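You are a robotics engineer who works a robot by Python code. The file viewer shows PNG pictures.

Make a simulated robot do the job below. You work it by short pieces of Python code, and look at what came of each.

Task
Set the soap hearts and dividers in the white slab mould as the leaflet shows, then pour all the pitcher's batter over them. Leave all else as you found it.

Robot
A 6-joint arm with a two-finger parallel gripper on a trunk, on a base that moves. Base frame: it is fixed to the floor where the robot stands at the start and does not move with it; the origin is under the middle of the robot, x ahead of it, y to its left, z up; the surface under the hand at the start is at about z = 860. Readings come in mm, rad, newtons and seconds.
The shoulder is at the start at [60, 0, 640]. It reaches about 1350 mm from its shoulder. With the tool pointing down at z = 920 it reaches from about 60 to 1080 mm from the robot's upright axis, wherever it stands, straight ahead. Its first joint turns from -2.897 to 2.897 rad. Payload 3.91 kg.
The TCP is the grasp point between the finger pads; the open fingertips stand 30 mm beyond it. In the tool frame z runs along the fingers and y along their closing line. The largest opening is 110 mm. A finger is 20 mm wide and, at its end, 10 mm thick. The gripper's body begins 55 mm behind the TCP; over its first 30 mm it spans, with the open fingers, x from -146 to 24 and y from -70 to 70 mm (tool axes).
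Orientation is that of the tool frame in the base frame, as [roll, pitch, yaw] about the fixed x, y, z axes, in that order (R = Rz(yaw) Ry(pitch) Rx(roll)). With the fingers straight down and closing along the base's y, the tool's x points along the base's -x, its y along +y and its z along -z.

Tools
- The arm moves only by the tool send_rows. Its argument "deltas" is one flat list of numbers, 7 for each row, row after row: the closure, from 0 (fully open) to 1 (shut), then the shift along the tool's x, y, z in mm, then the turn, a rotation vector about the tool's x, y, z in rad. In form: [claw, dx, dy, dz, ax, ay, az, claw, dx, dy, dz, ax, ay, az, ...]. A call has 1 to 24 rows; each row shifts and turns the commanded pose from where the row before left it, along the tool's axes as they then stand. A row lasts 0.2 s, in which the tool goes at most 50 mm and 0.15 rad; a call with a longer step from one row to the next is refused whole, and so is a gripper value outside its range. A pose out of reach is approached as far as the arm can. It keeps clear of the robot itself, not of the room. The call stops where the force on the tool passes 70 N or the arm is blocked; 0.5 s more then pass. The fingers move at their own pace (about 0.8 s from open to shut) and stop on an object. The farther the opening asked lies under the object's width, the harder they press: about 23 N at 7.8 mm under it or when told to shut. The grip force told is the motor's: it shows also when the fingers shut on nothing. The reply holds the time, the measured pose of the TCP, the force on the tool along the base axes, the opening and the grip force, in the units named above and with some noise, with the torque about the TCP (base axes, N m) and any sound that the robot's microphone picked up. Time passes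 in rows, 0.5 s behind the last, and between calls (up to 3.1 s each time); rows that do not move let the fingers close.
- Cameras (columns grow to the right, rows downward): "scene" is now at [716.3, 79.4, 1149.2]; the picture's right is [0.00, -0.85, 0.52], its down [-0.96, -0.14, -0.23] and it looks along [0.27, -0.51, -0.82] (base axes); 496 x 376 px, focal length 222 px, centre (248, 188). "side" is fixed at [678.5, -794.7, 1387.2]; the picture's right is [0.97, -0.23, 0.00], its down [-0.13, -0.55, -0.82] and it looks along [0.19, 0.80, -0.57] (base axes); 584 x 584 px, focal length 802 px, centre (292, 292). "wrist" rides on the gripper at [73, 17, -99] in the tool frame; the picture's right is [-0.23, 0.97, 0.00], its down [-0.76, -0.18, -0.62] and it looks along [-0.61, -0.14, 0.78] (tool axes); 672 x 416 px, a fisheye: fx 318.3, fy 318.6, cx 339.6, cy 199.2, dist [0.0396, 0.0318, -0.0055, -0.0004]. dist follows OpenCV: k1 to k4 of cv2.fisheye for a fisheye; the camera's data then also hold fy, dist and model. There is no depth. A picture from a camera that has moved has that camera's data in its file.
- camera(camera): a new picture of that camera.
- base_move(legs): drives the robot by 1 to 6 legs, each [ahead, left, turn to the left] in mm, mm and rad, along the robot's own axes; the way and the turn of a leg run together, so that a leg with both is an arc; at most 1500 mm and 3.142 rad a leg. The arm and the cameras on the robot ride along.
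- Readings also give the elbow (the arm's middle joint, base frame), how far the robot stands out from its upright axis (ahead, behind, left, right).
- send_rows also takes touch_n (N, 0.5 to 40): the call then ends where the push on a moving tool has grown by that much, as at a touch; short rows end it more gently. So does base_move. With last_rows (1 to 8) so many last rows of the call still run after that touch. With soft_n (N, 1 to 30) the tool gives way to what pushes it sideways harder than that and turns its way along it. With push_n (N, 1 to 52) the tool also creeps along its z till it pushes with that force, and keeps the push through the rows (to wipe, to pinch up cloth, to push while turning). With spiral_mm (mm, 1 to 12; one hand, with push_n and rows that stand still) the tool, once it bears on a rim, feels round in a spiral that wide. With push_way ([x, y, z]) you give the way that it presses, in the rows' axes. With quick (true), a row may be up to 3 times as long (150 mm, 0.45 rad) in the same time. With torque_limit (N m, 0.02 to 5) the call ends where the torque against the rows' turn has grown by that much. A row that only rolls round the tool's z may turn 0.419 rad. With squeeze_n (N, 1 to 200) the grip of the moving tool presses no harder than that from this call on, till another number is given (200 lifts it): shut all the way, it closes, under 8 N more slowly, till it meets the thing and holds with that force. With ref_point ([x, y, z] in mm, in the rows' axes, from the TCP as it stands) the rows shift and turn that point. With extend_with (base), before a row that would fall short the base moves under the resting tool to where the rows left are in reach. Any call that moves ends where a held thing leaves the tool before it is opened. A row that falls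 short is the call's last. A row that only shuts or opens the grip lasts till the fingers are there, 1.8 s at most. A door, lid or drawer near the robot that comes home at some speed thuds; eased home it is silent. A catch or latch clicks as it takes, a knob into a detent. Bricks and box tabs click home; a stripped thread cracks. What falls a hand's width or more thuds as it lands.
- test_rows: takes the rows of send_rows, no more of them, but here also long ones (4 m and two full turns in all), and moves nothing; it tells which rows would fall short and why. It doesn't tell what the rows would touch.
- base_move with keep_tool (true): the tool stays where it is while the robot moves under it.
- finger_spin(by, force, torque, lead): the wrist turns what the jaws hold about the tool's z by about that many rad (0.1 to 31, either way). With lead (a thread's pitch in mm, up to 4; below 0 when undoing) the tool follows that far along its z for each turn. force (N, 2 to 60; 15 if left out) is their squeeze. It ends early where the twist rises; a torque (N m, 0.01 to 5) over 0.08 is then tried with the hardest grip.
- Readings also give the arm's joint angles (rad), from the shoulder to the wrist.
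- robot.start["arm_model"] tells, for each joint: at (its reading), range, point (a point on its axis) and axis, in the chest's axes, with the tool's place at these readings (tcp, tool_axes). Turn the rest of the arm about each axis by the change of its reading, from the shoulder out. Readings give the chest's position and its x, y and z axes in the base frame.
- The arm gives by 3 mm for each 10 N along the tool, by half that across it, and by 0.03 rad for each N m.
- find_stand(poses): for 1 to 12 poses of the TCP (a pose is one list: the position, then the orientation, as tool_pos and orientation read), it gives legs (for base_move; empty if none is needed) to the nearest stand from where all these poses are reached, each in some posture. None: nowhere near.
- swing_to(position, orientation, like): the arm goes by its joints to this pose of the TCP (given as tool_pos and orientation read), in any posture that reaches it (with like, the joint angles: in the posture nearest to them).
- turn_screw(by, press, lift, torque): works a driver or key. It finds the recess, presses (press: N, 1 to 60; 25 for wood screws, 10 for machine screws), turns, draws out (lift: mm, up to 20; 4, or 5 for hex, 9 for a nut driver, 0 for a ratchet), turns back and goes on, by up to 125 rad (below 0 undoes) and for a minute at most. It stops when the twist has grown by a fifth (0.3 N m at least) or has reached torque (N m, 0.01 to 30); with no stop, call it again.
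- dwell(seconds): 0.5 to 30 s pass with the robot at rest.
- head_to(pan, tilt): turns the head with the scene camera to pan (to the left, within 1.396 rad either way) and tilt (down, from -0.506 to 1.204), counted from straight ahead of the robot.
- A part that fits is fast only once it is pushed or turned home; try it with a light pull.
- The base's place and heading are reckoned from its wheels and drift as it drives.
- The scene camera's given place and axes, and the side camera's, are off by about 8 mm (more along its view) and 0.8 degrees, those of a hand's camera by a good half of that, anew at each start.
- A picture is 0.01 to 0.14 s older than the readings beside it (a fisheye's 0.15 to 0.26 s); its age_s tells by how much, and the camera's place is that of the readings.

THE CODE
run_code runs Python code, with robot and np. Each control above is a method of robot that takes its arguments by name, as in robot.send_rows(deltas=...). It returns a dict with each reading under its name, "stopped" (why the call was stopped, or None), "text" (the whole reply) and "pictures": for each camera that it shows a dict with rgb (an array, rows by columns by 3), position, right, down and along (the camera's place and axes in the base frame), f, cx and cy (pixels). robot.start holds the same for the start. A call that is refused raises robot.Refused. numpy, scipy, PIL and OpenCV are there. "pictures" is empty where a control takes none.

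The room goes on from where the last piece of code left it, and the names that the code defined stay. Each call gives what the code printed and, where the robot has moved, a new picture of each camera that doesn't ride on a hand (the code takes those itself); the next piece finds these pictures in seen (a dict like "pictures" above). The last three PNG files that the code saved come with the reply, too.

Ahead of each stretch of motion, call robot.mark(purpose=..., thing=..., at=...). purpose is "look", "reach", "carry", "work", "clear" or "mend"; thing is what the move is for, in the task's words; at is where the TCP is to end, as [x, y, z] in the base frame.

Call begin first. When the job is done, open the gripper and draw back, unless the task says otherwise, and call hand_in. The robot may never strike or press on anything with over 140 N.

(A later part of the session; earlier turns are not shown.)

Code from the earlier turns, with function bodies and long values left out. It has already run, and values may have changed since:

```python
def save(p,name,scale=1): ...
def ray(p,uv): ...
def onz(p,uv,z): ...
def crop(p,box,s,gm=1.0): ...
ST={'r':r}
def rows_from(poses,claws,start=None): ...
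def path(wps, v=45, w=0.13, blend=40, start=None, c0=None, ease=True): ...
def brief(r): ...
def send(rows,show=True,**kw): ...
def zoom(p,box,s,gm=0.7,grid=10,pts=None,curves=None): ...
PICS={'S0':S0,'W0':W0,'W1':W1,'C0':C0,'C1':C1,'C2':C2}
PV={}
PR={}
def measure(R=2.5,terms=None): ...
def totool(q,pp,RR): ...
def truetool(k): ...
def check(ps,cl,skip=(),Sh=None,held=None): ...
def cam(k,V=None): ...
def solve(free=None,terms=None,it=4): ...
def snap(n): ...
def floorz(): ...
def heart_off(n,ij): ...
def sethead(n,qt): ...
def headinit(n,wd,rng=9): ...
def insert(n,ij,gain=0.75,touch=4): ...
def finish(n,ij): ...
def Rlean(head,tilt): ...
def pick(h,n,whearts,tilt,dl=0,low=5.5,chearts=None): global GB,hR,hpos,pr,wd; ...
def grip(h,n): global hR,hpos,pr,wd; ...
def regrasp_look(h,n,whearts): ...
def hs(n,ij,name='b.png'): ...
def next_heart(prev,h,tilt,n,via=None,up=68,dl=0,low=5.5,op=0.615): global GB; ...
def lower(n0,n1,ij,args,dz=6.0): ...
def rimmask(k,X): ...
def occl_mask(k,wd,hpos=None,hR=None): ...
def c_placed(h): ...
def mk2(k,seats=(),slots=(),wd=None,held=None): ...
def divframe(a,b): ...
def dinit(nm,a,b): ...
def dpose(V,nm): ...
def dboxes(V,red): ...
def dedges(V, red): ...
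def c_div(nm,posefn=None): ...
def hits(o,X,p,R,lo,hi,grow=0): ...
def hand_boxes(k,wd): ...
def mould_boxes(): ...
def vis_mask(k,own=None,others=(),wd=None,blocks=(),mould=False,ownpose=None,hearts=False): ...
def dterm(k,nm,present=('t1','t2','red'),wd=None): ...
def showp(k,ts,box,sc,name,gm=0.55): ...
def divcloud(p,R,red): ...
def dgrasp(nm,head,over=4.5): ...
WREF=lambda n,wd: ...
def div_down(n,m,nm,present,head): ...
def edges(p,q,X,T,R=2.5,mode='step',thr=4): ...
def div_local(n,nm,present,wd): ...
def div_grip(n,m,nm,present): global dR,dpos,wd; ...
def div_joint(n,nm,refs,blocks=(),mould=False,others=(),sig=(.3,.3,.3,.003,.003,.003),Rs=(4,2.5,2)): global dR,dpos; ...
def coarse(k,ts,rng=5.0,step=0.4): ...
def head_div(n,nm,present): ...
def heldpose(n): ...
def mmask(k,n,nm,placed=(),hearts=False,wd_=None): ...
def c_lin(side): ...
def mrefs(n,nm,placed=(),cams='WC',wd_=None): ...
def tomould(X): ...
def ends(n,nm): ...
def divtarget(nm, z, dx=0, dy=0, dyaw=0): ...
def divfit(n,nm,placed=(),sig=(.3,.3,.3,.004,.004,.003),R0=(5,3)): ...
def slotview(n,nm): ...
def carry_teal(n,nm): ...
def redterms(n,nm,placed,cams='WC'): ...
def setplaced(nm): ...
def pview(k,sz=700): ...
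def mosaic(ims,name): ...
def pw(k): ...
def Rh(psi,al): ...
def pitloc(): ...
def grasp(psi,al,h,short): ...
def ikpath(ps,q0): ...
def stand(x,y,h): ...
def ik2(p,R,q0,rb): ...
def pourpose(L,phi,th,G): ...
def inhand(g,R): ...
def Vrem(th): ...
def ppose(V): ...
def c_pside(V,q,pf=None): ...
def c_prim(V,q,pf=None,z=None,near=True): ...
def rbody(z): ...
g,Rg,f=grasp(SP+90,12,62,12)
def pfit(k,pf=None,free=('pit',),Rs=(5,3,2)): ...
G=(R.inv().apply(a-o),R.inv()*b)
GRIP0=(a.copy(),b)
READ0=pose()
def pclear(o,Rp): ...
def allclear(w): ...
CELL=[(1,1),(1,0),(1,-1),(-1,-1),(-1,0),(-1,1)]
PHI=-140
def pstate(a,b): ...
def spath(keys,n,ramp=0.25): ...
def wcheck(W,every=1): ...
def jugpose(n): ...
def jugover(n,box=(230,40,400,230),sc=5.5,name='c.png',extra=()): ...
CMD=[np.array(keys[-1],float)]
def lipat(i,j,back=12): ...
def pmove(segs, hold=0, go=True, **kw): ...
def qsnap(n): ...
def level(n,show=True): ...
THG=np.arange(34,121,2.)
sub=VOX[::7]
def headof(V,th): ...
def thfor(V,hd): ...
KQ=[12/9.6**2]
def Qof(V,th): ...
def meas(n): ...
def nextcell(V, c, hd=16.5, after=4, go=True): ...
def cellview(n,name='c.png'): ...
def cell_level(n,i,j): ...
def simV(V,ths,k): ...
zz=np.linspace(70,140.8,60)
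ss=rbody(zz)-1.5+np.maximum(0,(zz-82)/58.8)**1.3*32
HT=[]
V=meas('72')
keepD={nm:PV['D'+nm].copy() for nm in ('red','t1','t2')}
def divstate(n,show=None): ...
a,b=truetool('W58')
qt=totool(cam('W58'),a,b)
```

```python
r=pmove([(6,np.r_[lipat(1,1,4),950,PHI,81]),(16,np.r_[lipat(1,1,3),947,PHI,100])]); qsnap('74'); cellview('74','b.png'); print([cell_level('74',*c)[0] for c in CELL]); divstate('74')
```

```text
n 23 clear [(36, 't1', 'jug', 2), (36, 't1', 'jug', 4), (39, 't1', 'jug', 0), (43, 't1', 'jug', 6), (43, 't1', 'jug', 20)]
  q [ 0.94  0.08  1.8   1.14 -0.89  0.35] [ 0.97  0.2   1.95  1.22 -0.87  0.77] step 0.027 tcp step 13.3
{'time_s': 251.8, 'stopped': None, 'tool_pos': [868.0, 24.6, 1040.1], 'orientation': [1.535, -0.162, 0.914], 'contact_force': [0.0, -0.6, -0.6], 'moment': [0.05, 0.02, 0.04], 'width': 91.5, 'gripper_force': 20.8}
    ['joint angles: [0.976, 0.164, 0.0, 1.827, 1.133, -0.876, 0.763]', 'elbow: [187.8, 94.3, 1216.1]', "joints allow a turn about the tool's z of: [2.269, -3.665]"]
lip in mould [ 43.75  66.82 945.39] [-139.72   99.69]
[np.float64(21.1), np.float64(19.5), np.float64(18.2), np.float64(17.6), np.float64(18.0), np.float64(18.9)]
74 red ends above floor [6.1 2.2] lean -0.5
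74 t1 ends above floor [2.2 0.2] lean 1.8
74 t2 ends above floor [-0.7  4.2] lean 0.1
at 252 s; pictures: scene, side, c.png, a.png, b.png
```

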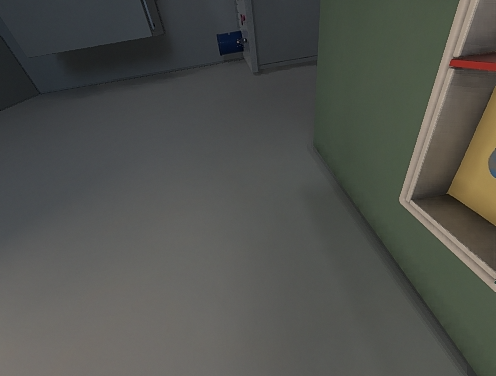

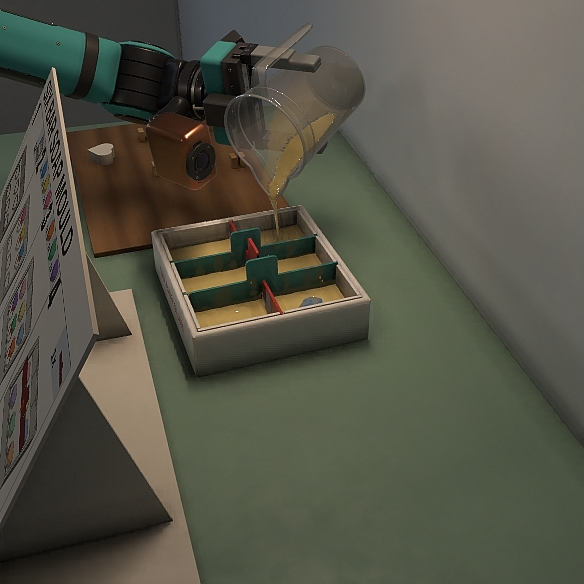

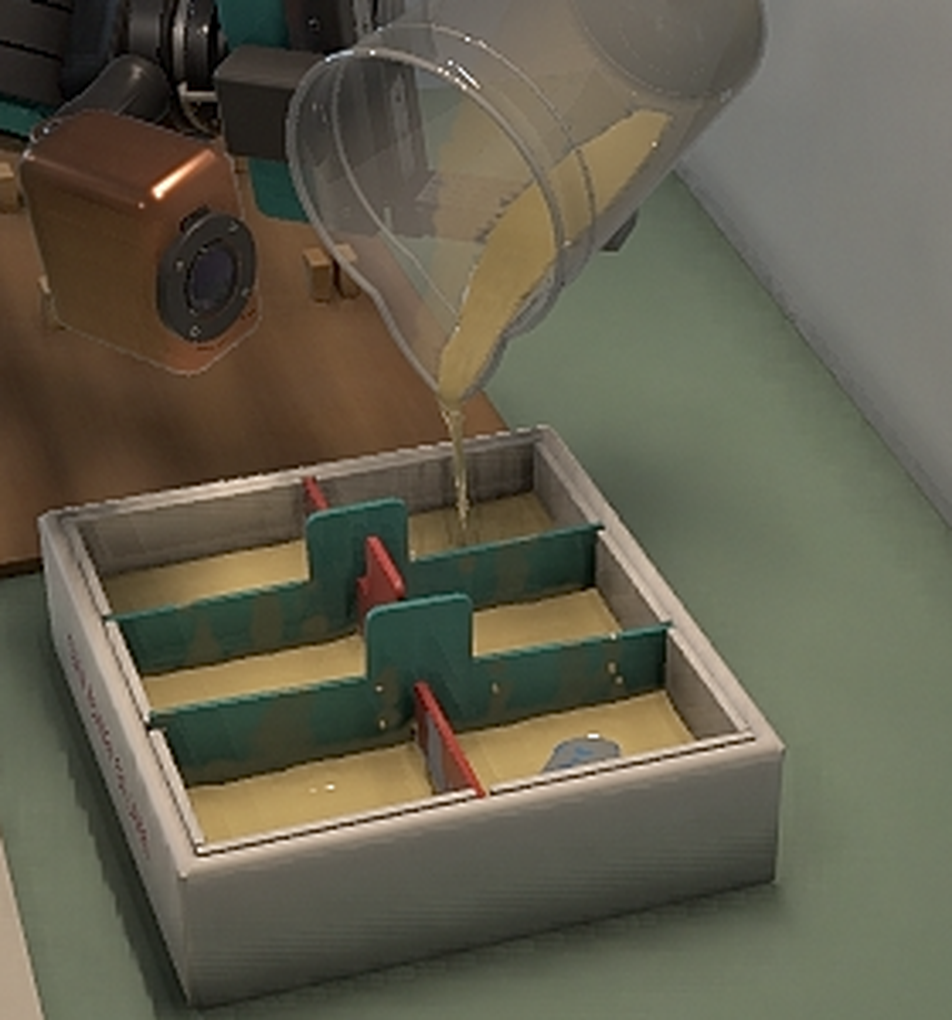

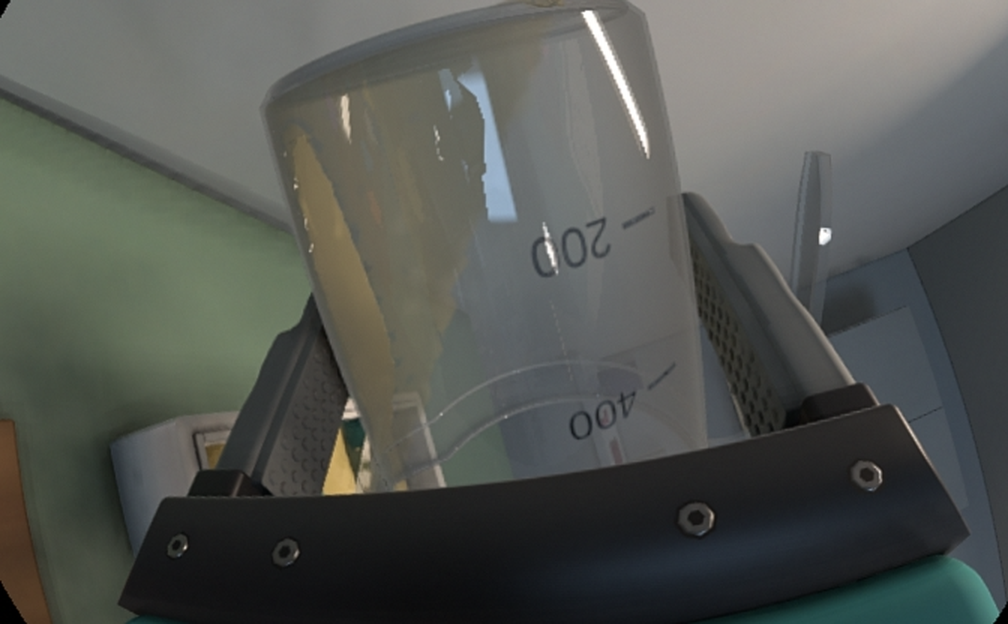

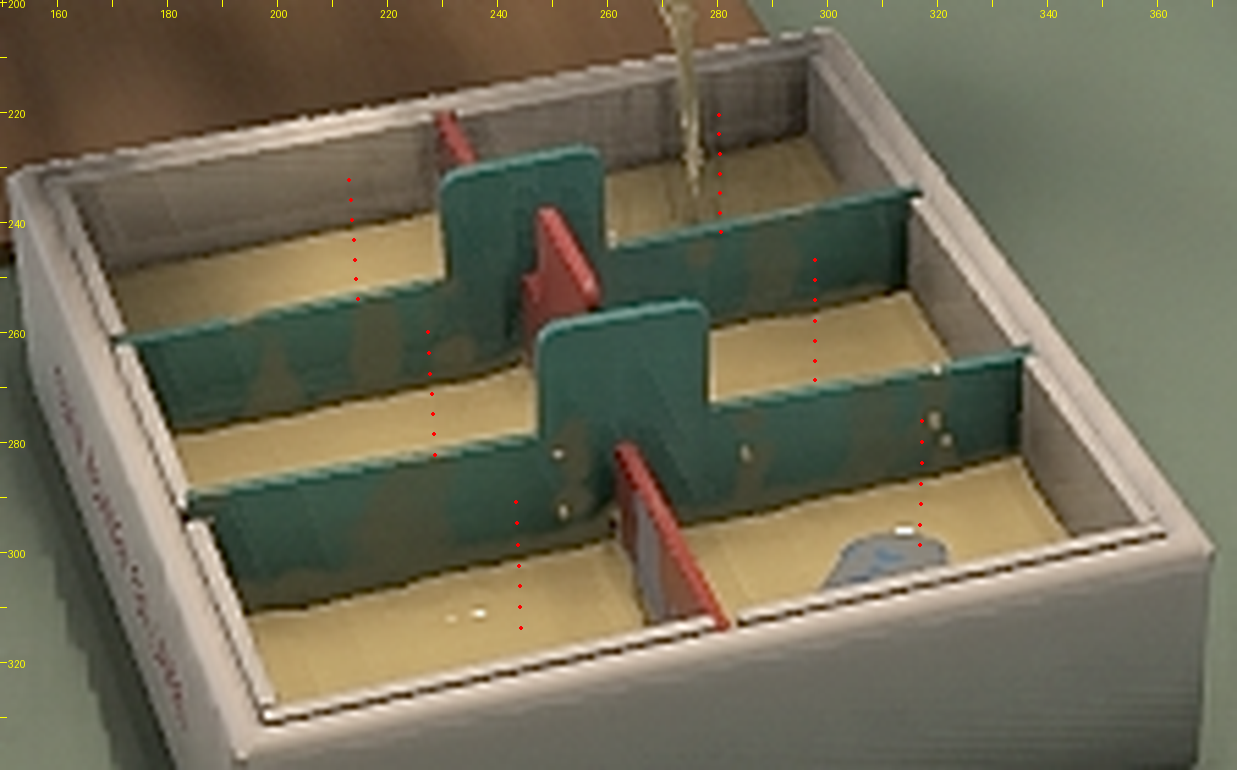

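```python
r=pmove([(10,np.r_[lipat(1,-1,3),953,PHI,104]),(12,np.r_[lipat(1,-1,3),953,PHI,118])])
r=robot.dwell(seconds=5); ST['r']=r; brief(r); qsnap('75'); cellview('75','b.png'); print([cell_level('75',*c)[0] for c in CELL]); divstate('75')
```

```text
n 23 clear [(11, 'leaflet', 'forearm', 22), (13, 'leaflet', 'forearm', 20), (15, 'leaflet', 'forearm', 18), (17, 'leaflet', 'forearm', 16), (19, 'leaflet', 'forearm', 14)]
  q [ 0.97  0.14  1.82  0.91 -0.88  0.77] [ 1.19  0.16  1.85  1.14 -0.73  1.24] step 0.024 tcp step 13.0
{'time_s': 260.1, 'stopped': None, 'tool_pos': [854.1, -122.5, 1060.6], 'orientation': [1.467, -0.471, 0.931], 'contact_force': [0.2, -0.3, -0.9], 'moment': [-0.01, -0.03, -0.02], 'width': 91.5, 'gripper_force': 20.5}
    ['joint angles: [1.196, 0.143, 0.0, 1.838, 0.913, -0.752, 1.23]', 'elbow: [173.6, 65.4, 1220.7]', "joints allow a turn about the tool's z of: [1.745, -4.189]"]
{'time_s': 265.2, 'stopped': None, 'tool_pos': [854.4, -122.3, 1060.4], 'orientation': [1.468, -0.47, 0.93], 'contact_force': [0.6, 0.7, -2.0], 'moment': [0.03, 0.02, 0.0], 'width': 91.5, 'gripper_force': 21.1}
    ['mean force: [0.08, 0.09, -0.59]', 'joint angles: [1.196, 0.143, 0.0, 1.838, 0.915, -0.752, 1.229]', 'elbow: [173.6, 65.4, 1220.7]']
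lip in mould [ 44.09 -59.34 952.35] [-139.86  117.8 ]
[np.float64(19.1), np.float64(19.6), np.float64(18.5), np.float64(18.8), np.float64(19.4), np.float64(18.1)]
75 red ends above floor [6.5 1. ] lean -1.4
75 t1 ends above floor [-1.2 -1.3] lean 0.2
75 t2 ends above floor [-2.1 -0.9] lean -0.1
at 265 s; pictures: scene, side, c.png, a.png, b.png
```

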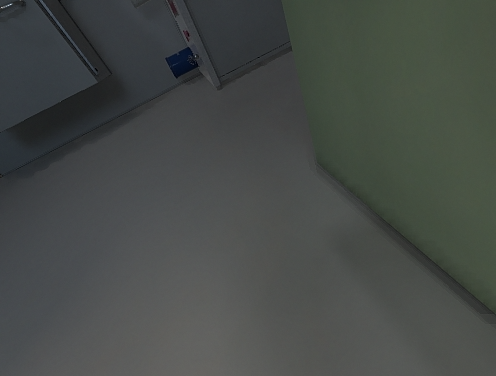

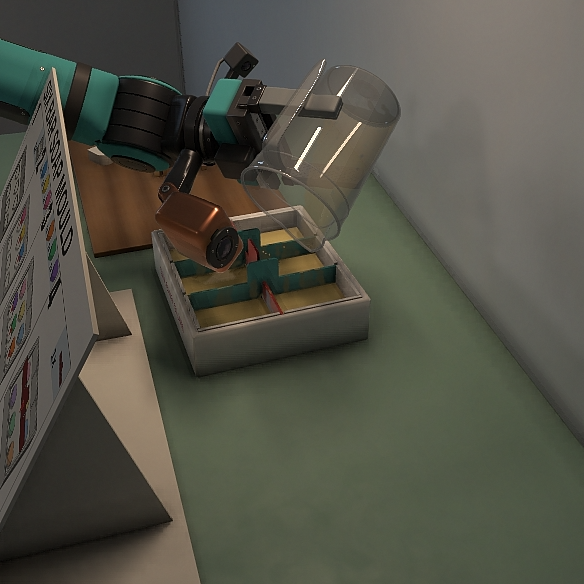

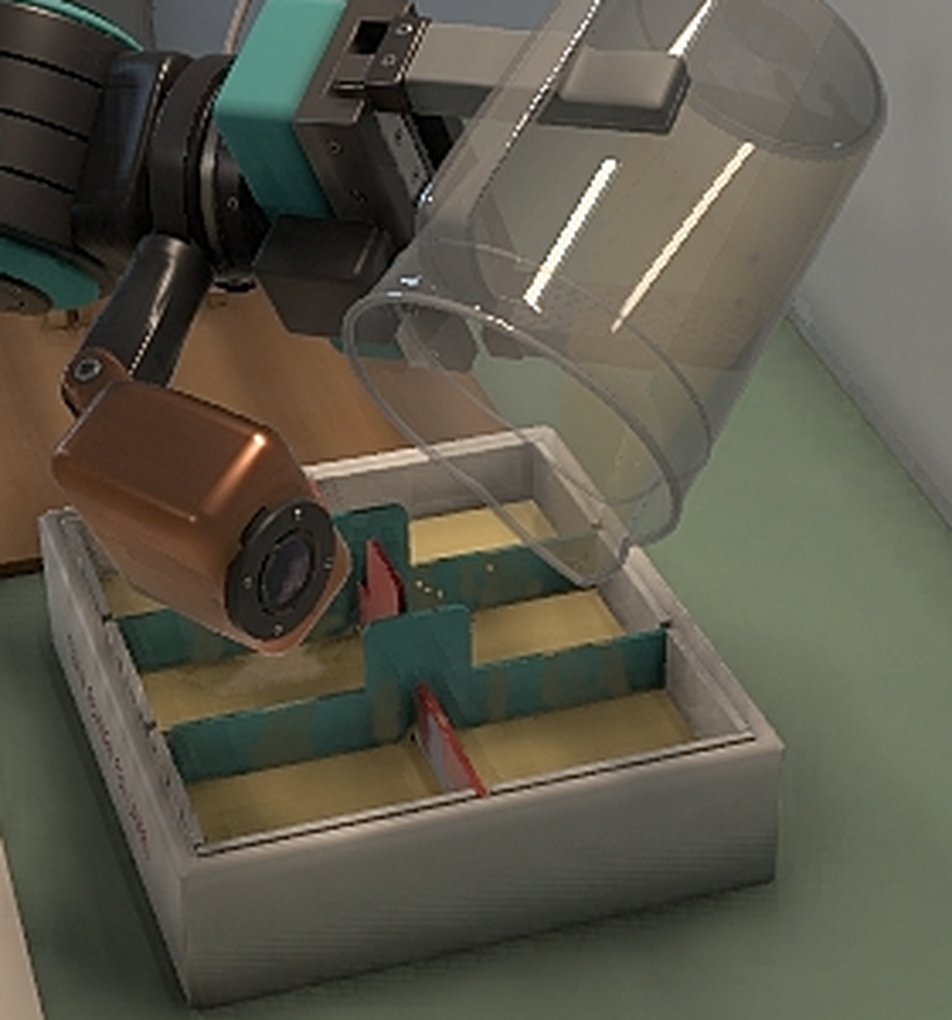

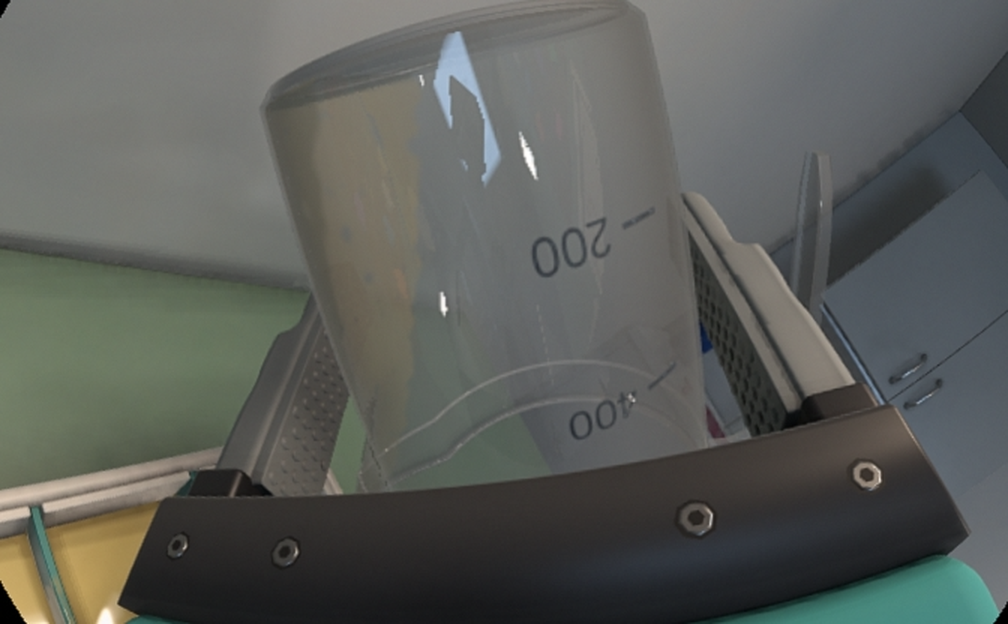

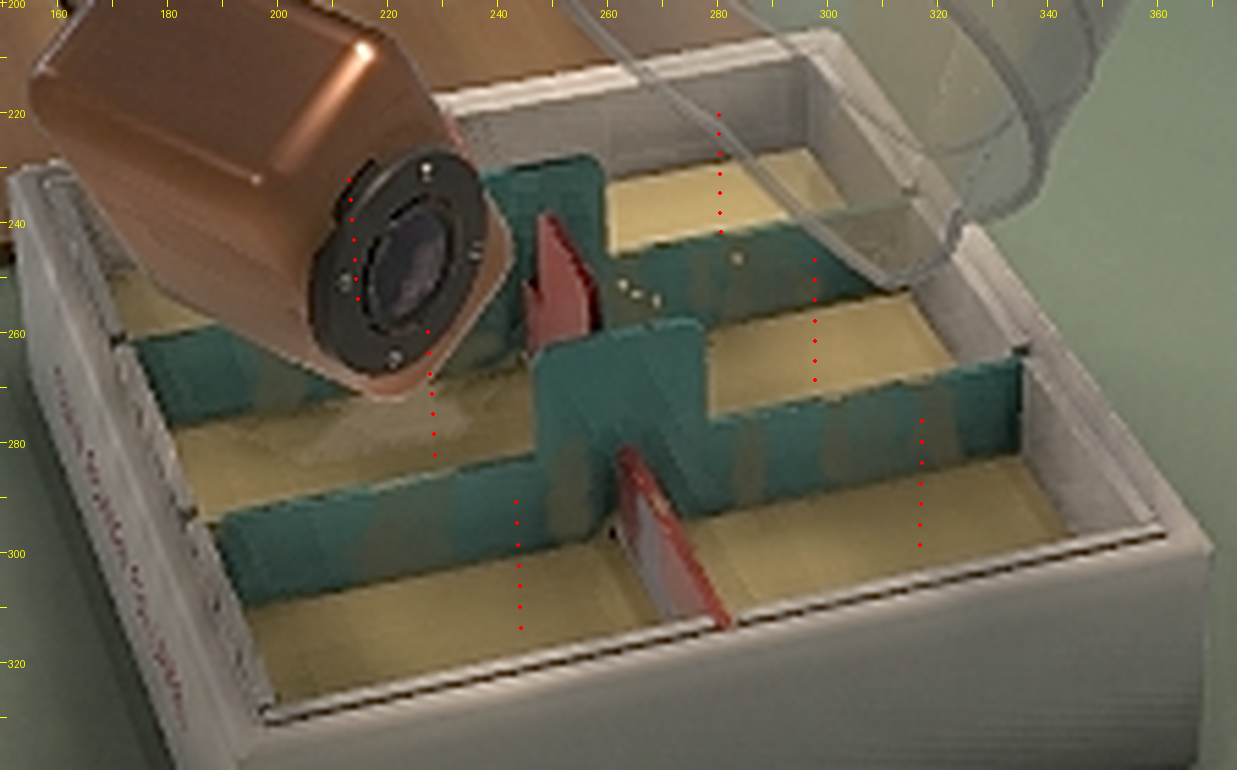

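```python
k1=[CMD[0],np.r_[lipat(1,0,0),972,PHI,84],np.r_[lipat(1,1,0),1012,-138,45],[790,35,1052,-130,16]]
W1=spath(k1,19,0.25); m1=wcheck(W1,2)
sP=pstate(GRIP0[0],GRIP0[1]); print(sP)
k2=[k1[-1],[725,90,1068,-121,5],[600,200,1072,-100,0],np.r_[sP[:2]+[4,-3],1052,sP[3],0],np.r_[sP[:2],sP[2]+14,sP[3],sP[4]]]
W2=spath(k2,20,0.25); m2=wcheck(W2,2)
W0=pourpose(CMD[0][:3],CMD[0][3],CMD[0][4],G)
rows1=rows_from([w[:2] for w in W1],[1]*len(W1),start=W0[:2]); rows2=rows_from([w[:2] for w in W2],[1]*len(W2),start=W1[-1][:2])
print(max(np.linalg.norm(r_[4:]) for r_ in rows1+rows2),max(np.linalg.norm(r_[1:4]) for r_ in rows1+rows2))
print([allclear(w)[0] for w in W1[::2]]); print([allclear(w)[0] for w in W2[::2]])
```

```text
n 19 clear [(12, 'leaflet', 'forearm', 0), (29, 'leaflet', 'forearm', 2), (37, 't2', 'jug', 4), (45, 'board', 'wcam', 18), (47, 'wall', 'jug', 10)]
  q [ 0.83  0.14  1.73  0.91 -0.88 -0.91] [ 1.19  0.22  1.85  1.48 -0.76  1.22] step 0.164 tcp step 19.6
[ 529.81  256.35 1000.28  -87.19   -0.04]
n 20 clear [(5, 'board', 'jug', 19), (10, 'board', 'jug', 18), (40, 'hW', 'wcam', 6), (42, 'board', 'wcam', 2), (43, 'board', 'jug', 16)]
  q [ 0.32 -0.33  1.84  1.26 -0.88 -1.15] [ 0.83  0.15  2.41  1.48 -0.7  -0.92] step 0.052 tcp step 31.9
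0.13238085046778378 31.907314408524485
[(12, 'leaflet', 'forearm'), (29, 'leaflet', 'forearm'), (37, 't2', 'jug'), (52, 't2', 'jug'), (52, 'wall', 'jug'), (47, 'wall', 'jug'), (51, 'wall', 'jug'), (56, 'mould', 'finger'), (48, 'board', 'wcam'), (45, 'board', 'wcam')]
[(45, 'board', 'wcam'), (42, 'board', 'wcam'), (46, 'board', 'wcam'), (40, 'hW', 'wcam'), (49, 'board', 'jug'), (47, 'hW', 'jug'), (46, 'hW', 'jug'), (48, 'hW', 'jug'), (43, 'board', 'jug'), (10, 'board', 'jug')]
at 265 s; pictures: none, as the robot has not moved
```

```python
print(onz(cam('C3'),np.array([[180,148],[300,300]],float),868))
robot.mark(purpose='carry',thing='pitcher',at=[float(x) for x in READ0[0]])
r=send(rows1); qsnap('76'); divstate('76')
r=send(rows2+[[1,0,0,0,0,0,0]]*2); snap('77'); a,b=truetool('W77'); print(a-GRIP0[0],np.degrees((b*GRIP0[1].inv()).as_rotvec()))
mosaic([crop(PICS['W64'],(60,0,620,330),1.4,0.7),crop(PICS['W77'],(60,0,620,330),1.4,0.7)],'a.png'); cellview('77','b.png'); divstate('77')
```

```text
[[597.02 412.7  868.  ]
 [616.78  96.15 868.  ]]
{'time_s': 269.3, 'stopped': None, 'tool_pos': [848.7, 123.2, 1000.4], 'orientation': [2.195, 1.225, 1.524], 'contact_force': [-0.6, 0.5, -1.5], 'moment': [-0.04, 0.0, -0.01], 'width': 91.5, 'gripper_force': 21.4}
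    ['joint angles: [0.834, 0.157, 0.0, 1.822, 1.485, -0.869, -0.915]', 'elbow: [181.3, 112.9, 1221.0]', "joints allow a turn about the tool's z of: [3.84, -2.094]"]
lip in mould [  13.1   132.24 1050.63] [-130.17   16.15]
76 red ends above floor [6. 2.] lean -0.4
76 t1 ends above floor [-1.2 -0.7] lean 1.7
76 t2 ends above floor [-1.9 -1.9] lean 0.7
{'time_s': 276.9, 'stopped': None, 'tool_pos': [516.1, 338.9, 937.9], 'orientation': [-3.132, 1.361, -3.077], 'contact_force': [0.3, 0.7, -0.3], 'moment': [-0.06, -0.01, 0.02], 'width': 91.5, 'gripper_force': 20.7}
    ['mean force: [-0.04, 0.1, -0.53]', 'joint angles: [0.337, -0.297, 0.0, 2.405, 1.25, -0.719, -0.986]', 'elbow: [-49.3, -6.9, 1220.5]', "joints allow a turn about the tool's z of: [4.014, -1.92]"]
[-0.52 -0.48 11.57] [0.1  0.   0.04]
77 red ends above floor [6.  1.9] lean -0.4
77 t1 ends above floor [-1.1 -0.7] lean 1.8
77 t2 ends above floor [-1.9 -1.9] lean 0.7
at 277 s; pictures: scene, side, c.png, a.png, b.png
```

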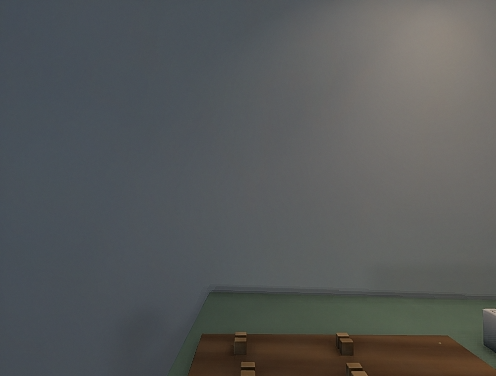

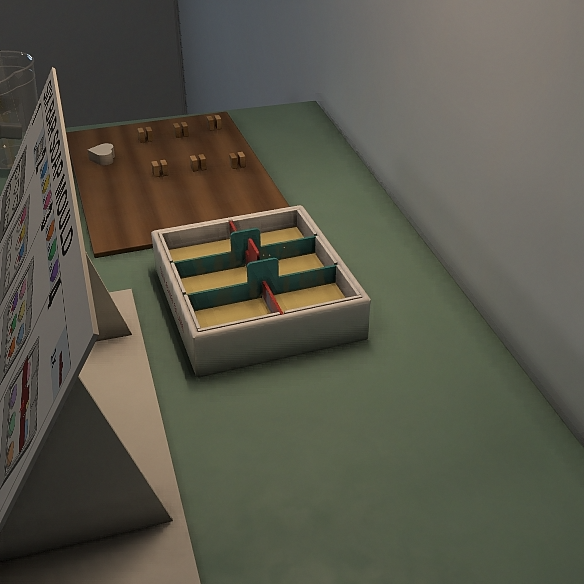

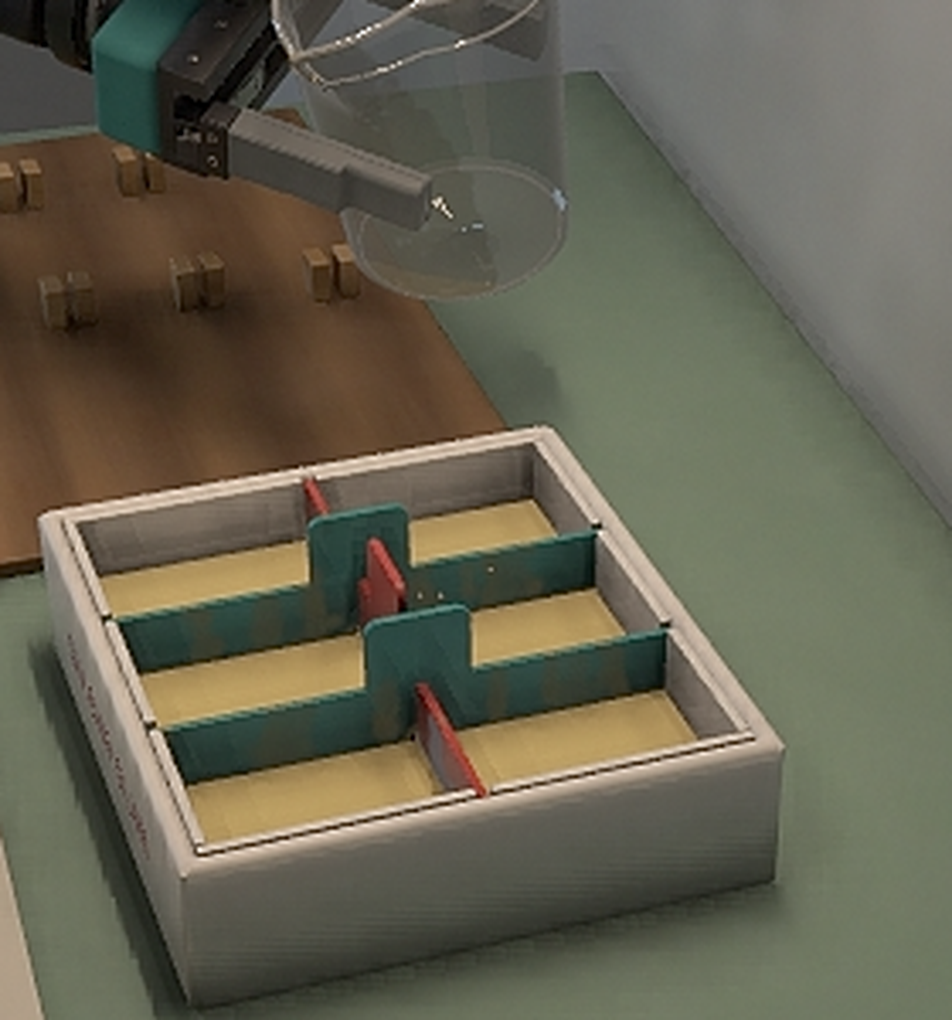

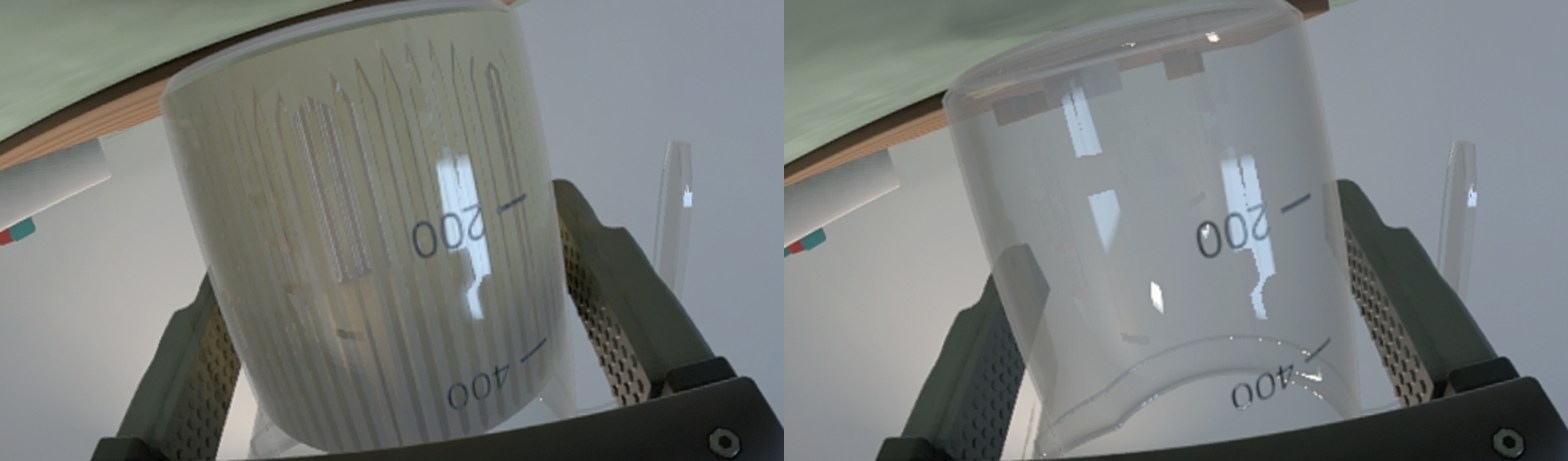

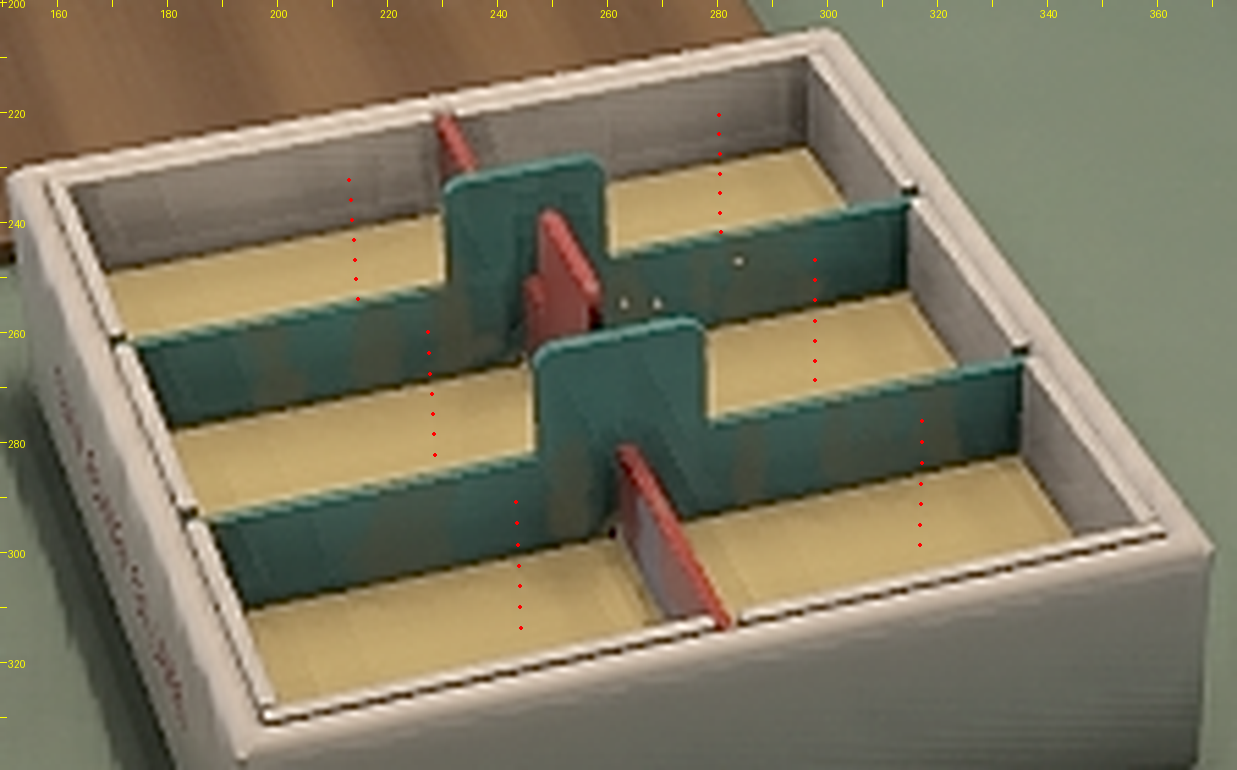

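```python
a,b=truetool('W77'); d=np.r_[(GRIP0[0]-a)[:2],0]
ps=[(a+d*min(1,z/6)+[0,0,-z],b) for z in (3,6,8,9.5,11,12.5,14,15.5,17)]
r=send(rows_from(ps,[1]*len(ps),start=(a,b)),touch_n=3.5); snap('78'); a,b=truetool('W78'); print(a-GRIP0[0])
mosaic([zoom(PICS[k_],(215,205,295,325),7,0.7) for k_ in ('S58','S78')],'b.png'); save(PICS['W78'],'a.png',1.3)
```

```text
{'time_s': 279.4, 'stopped': "stopped in row 7: the force on the tool changed by as much as was asked; the commanded pose now lies on the row's line, as far along as the tool got", 'tool_pos': [517.2, 339.1, 925.4], 'orientation': [-3.126, 1.363, -3.072], 'contact_force': [0.4, 0.7, 0.0], 'moment': [-0.02, -0.04, 0.02], 'width': 91.5, 'gripper_force': 21.1}
    ['joint angles: [0.339, -0.283, 0.0, 2.417, 1.218, -0.728, -0.948]', 'elbow: [-42.8, -4.2, 1224.4]', "joints allow a turn about the tool's z of: [3.84, -1.92]", "stopped in row 7: the force on the tool changed by as much as was asked; the commanded pose now lies on the row's line, as far along as the tool got"]
[0.76 0.17 0.92]
at 280 s; pictures: scene, side, b.png, a.png
```

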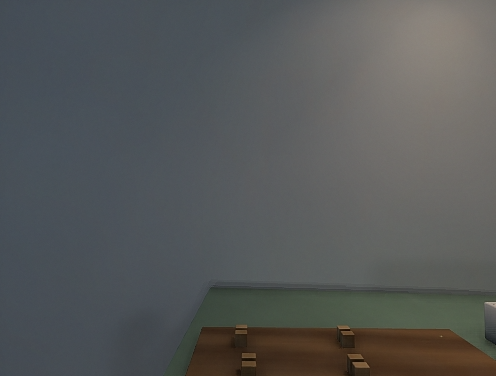

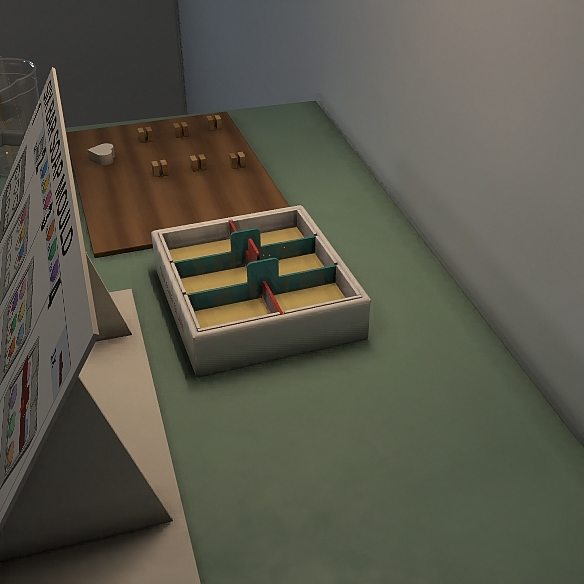

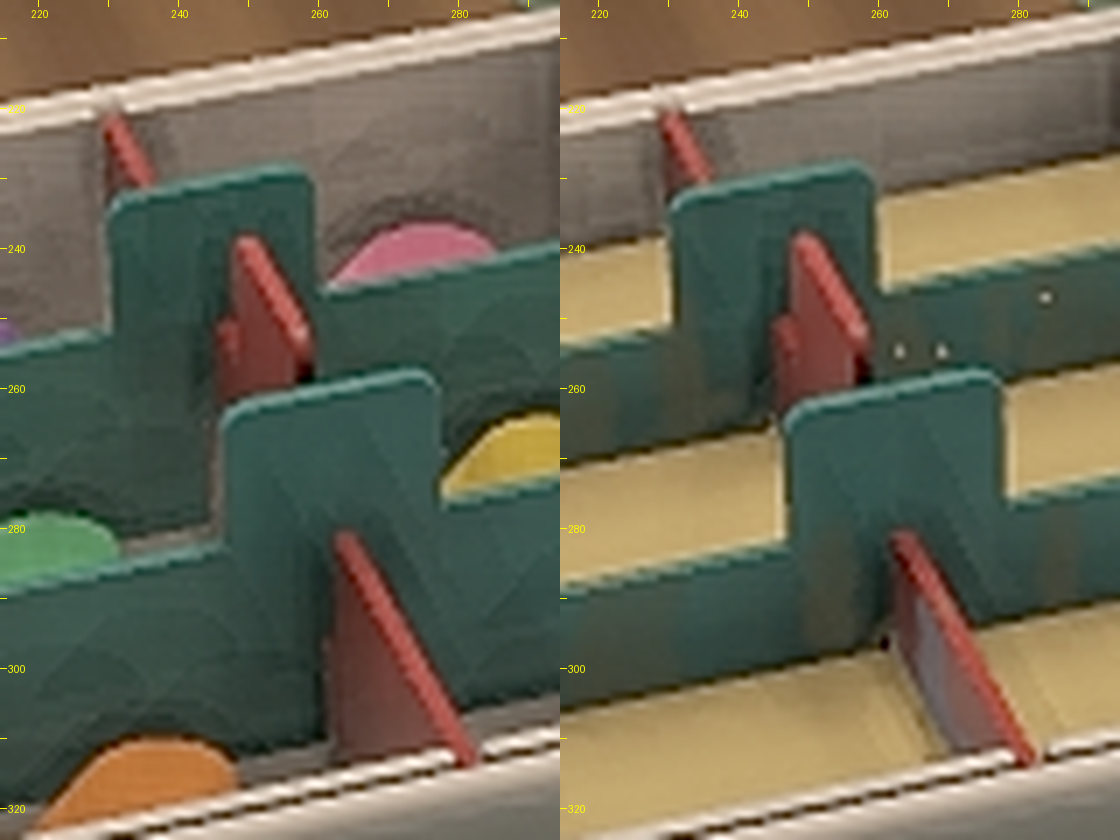

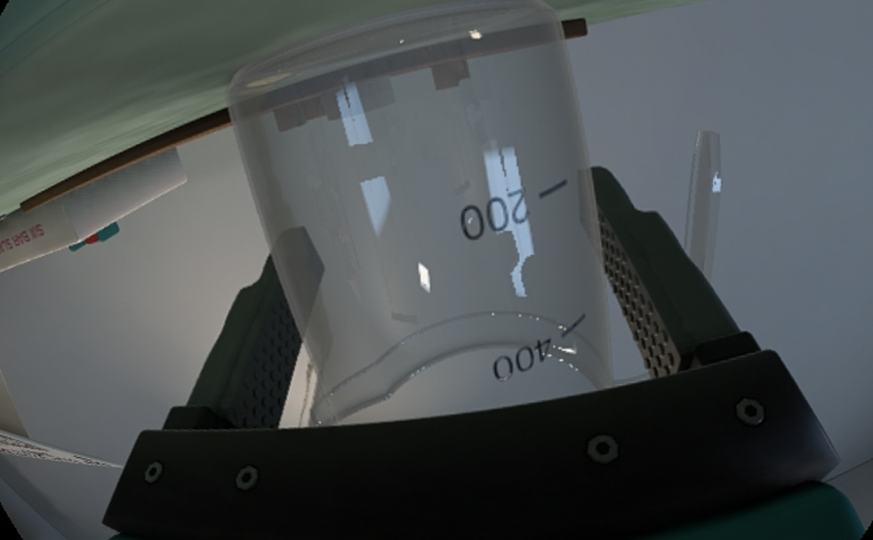

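```python
a,b=truetool('W78'); endp=a-f*82+[0,0,130]
ps,cl=path([(a-f*72,b,0),(a-f*82+[0,0,25],b,0),(endp,b,0)],v=18,blend=8,start=(a,b),c0=0); check(ps,cl)
rows=rows_from(ps,cl,start=(a,b)); t=robot.test_rows(deltas=[float(x) for row in rows for x in row]); print(t['text'])
robot.mark(purpose='clear',thing='pitcher',at=[float(x) for x in endp])
if 'every row' in t['text']:
    r=send([[0.12,0,0,0,0,0,0],[0,0,0,0,0,0,0]]+rows+[[0,0,0,0,0,0,0]]); snap('79')
    save(PICS['W79'],'a.png',1.4)
    mosaic([zoom(PICS[k_],(0,40,400,400),1.9,0.75) for k_ in ('S58','S79')],'b.png'); crop(PICS['C79'],(180,220,496,376),3.5,0.7).save('c.png')
```

```text
rows 13 clear [(7, 0, 'pitcher', 'finger'), (18, 0, 'pitcher', 'body'), (38, 0, 'pitcher', 'head'), (42, 0, 'board', 'finger'), (49, 0, 'table', 'wcam'), (50, 0, 'table', 'body')]
   q min [ 0.15 -0.48  0.    2.3   1.25 -0.86 -1.42] max [ 0.31 -0.3   0.    2.49  1.63 -0.75 -0.96] step [0.04 0.02 0.   0.03 0.04 0.03 0.05]
every row is in reach
{'time_s': 283.5, 'stopped': None, 'tool_pos': [435.1, 333.9, 1055.7], 'orientation': [-3.123, 1.364, -3.069], 'contact_force': [-0.2, -0.5, -0.1], 'moment': [0.0, 0.04, 0.0], 'width': 109.9, 'gripper_force': 0.1}
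    ['joint angles: [0.168, -0.483, 0.0, 2.299, 1.634, -0.841, -1.433]', 'elbow: [-96.8, -106.0, 1184.7]', "joints allow a turn about the tool's z of: [4.363, -1.571]"]
at 284 s; pictures: scene, side, a.png, b.png, c.png
```

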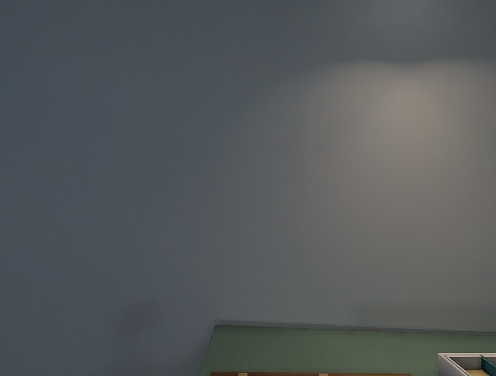

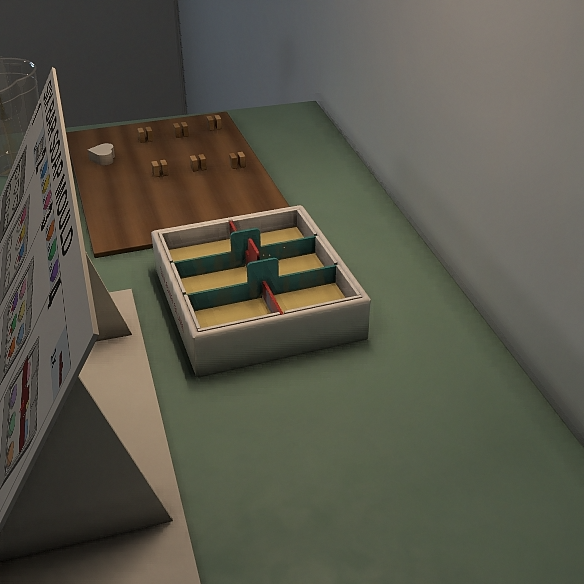

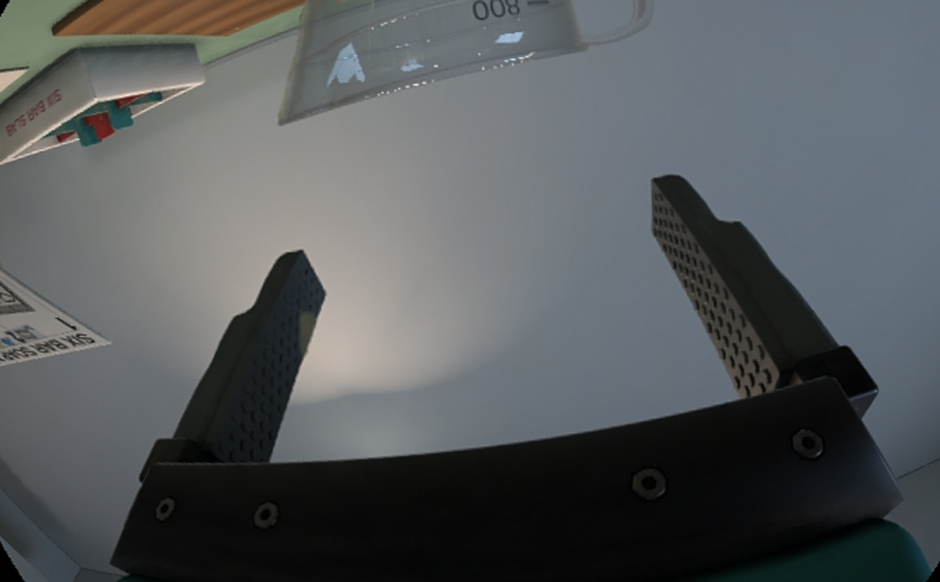

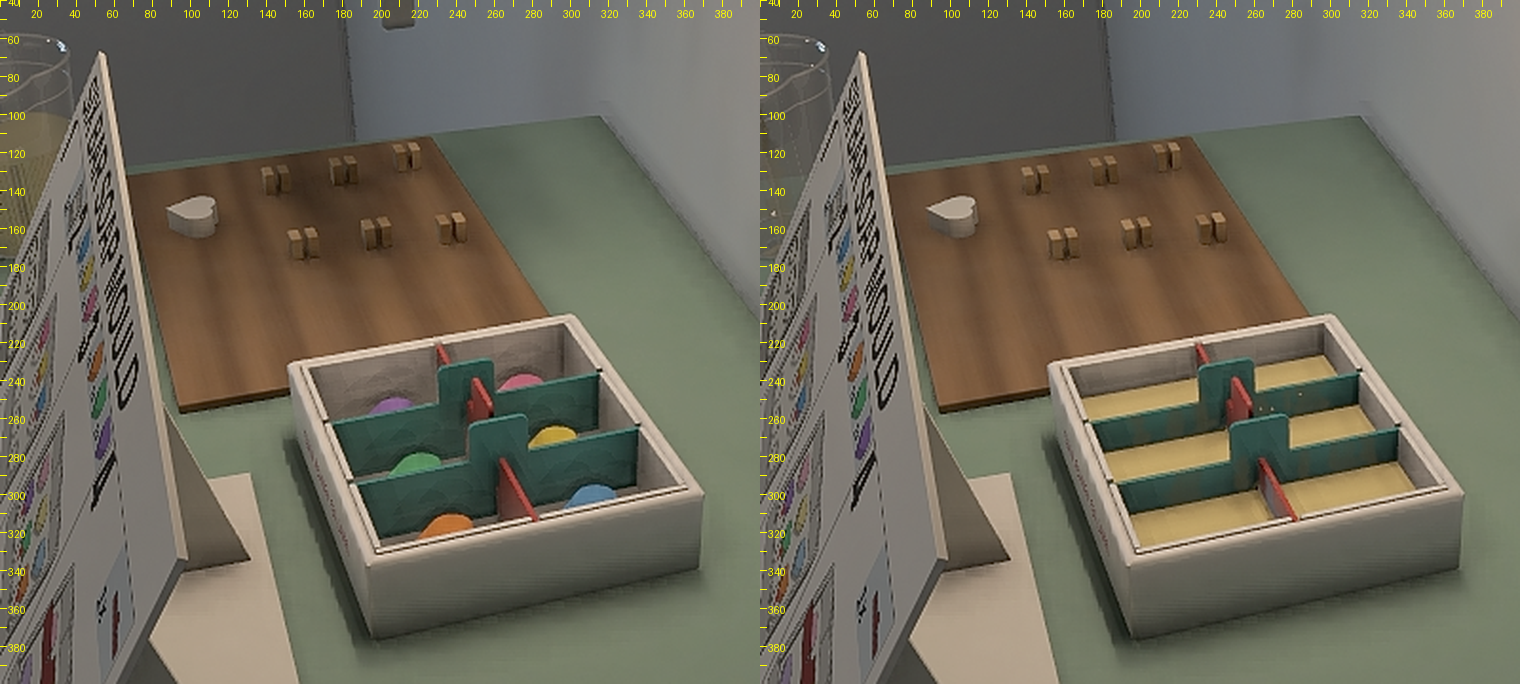

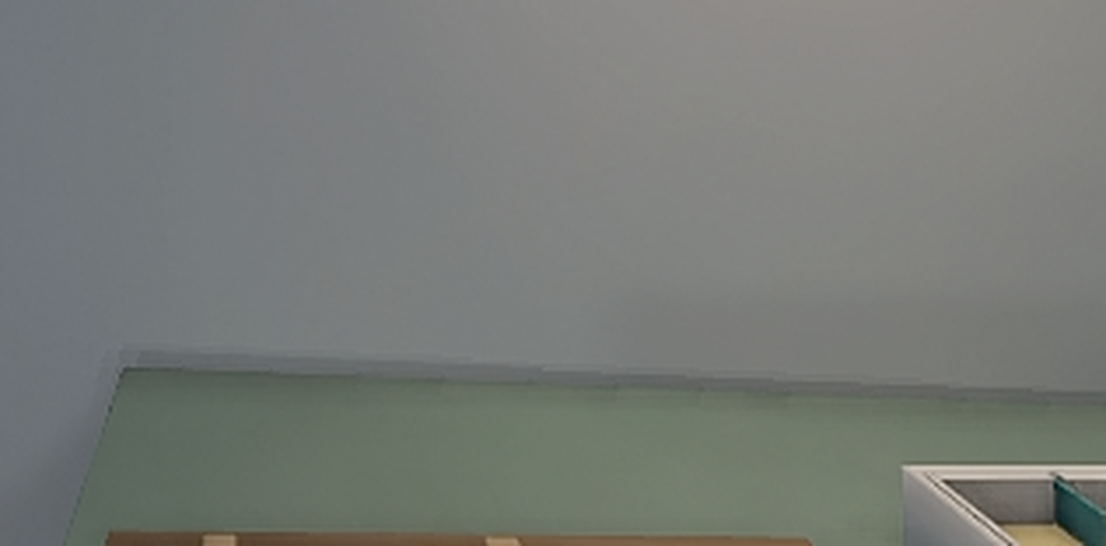

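```python
mosaic([zoom(PICS[k_],(400,295,496,376),7,0.7) for k_ in ('C63','C78')],'a.png')
print(onz(cam('C78'),np.array([[441.,337.]]),868),[cell_level('79',*c)[0] for c in CELL])
```

```text
[[858.07  92.29 868.  ]] [np.float64(19.4), np.float64(19.8), np.float64(18.8), np.float64(18.9), np.float64(19.4), np.float64(19.4)]
at 284 s; pictures: a.png
```

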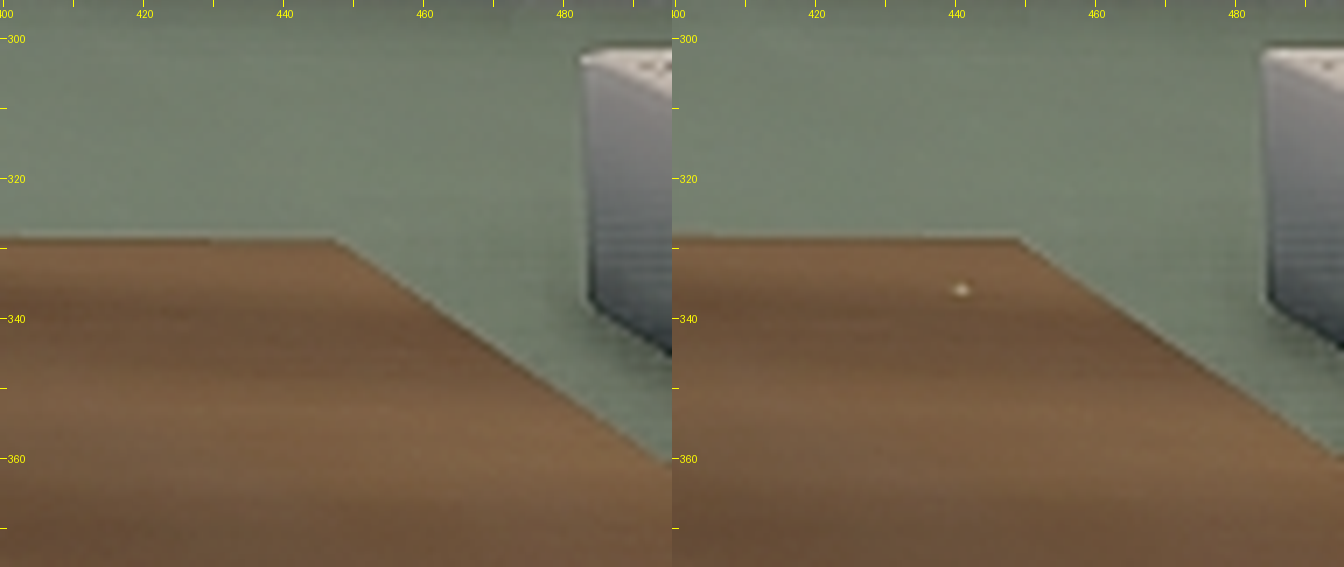

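Request:
hand_in()

```text
Handed in.
```

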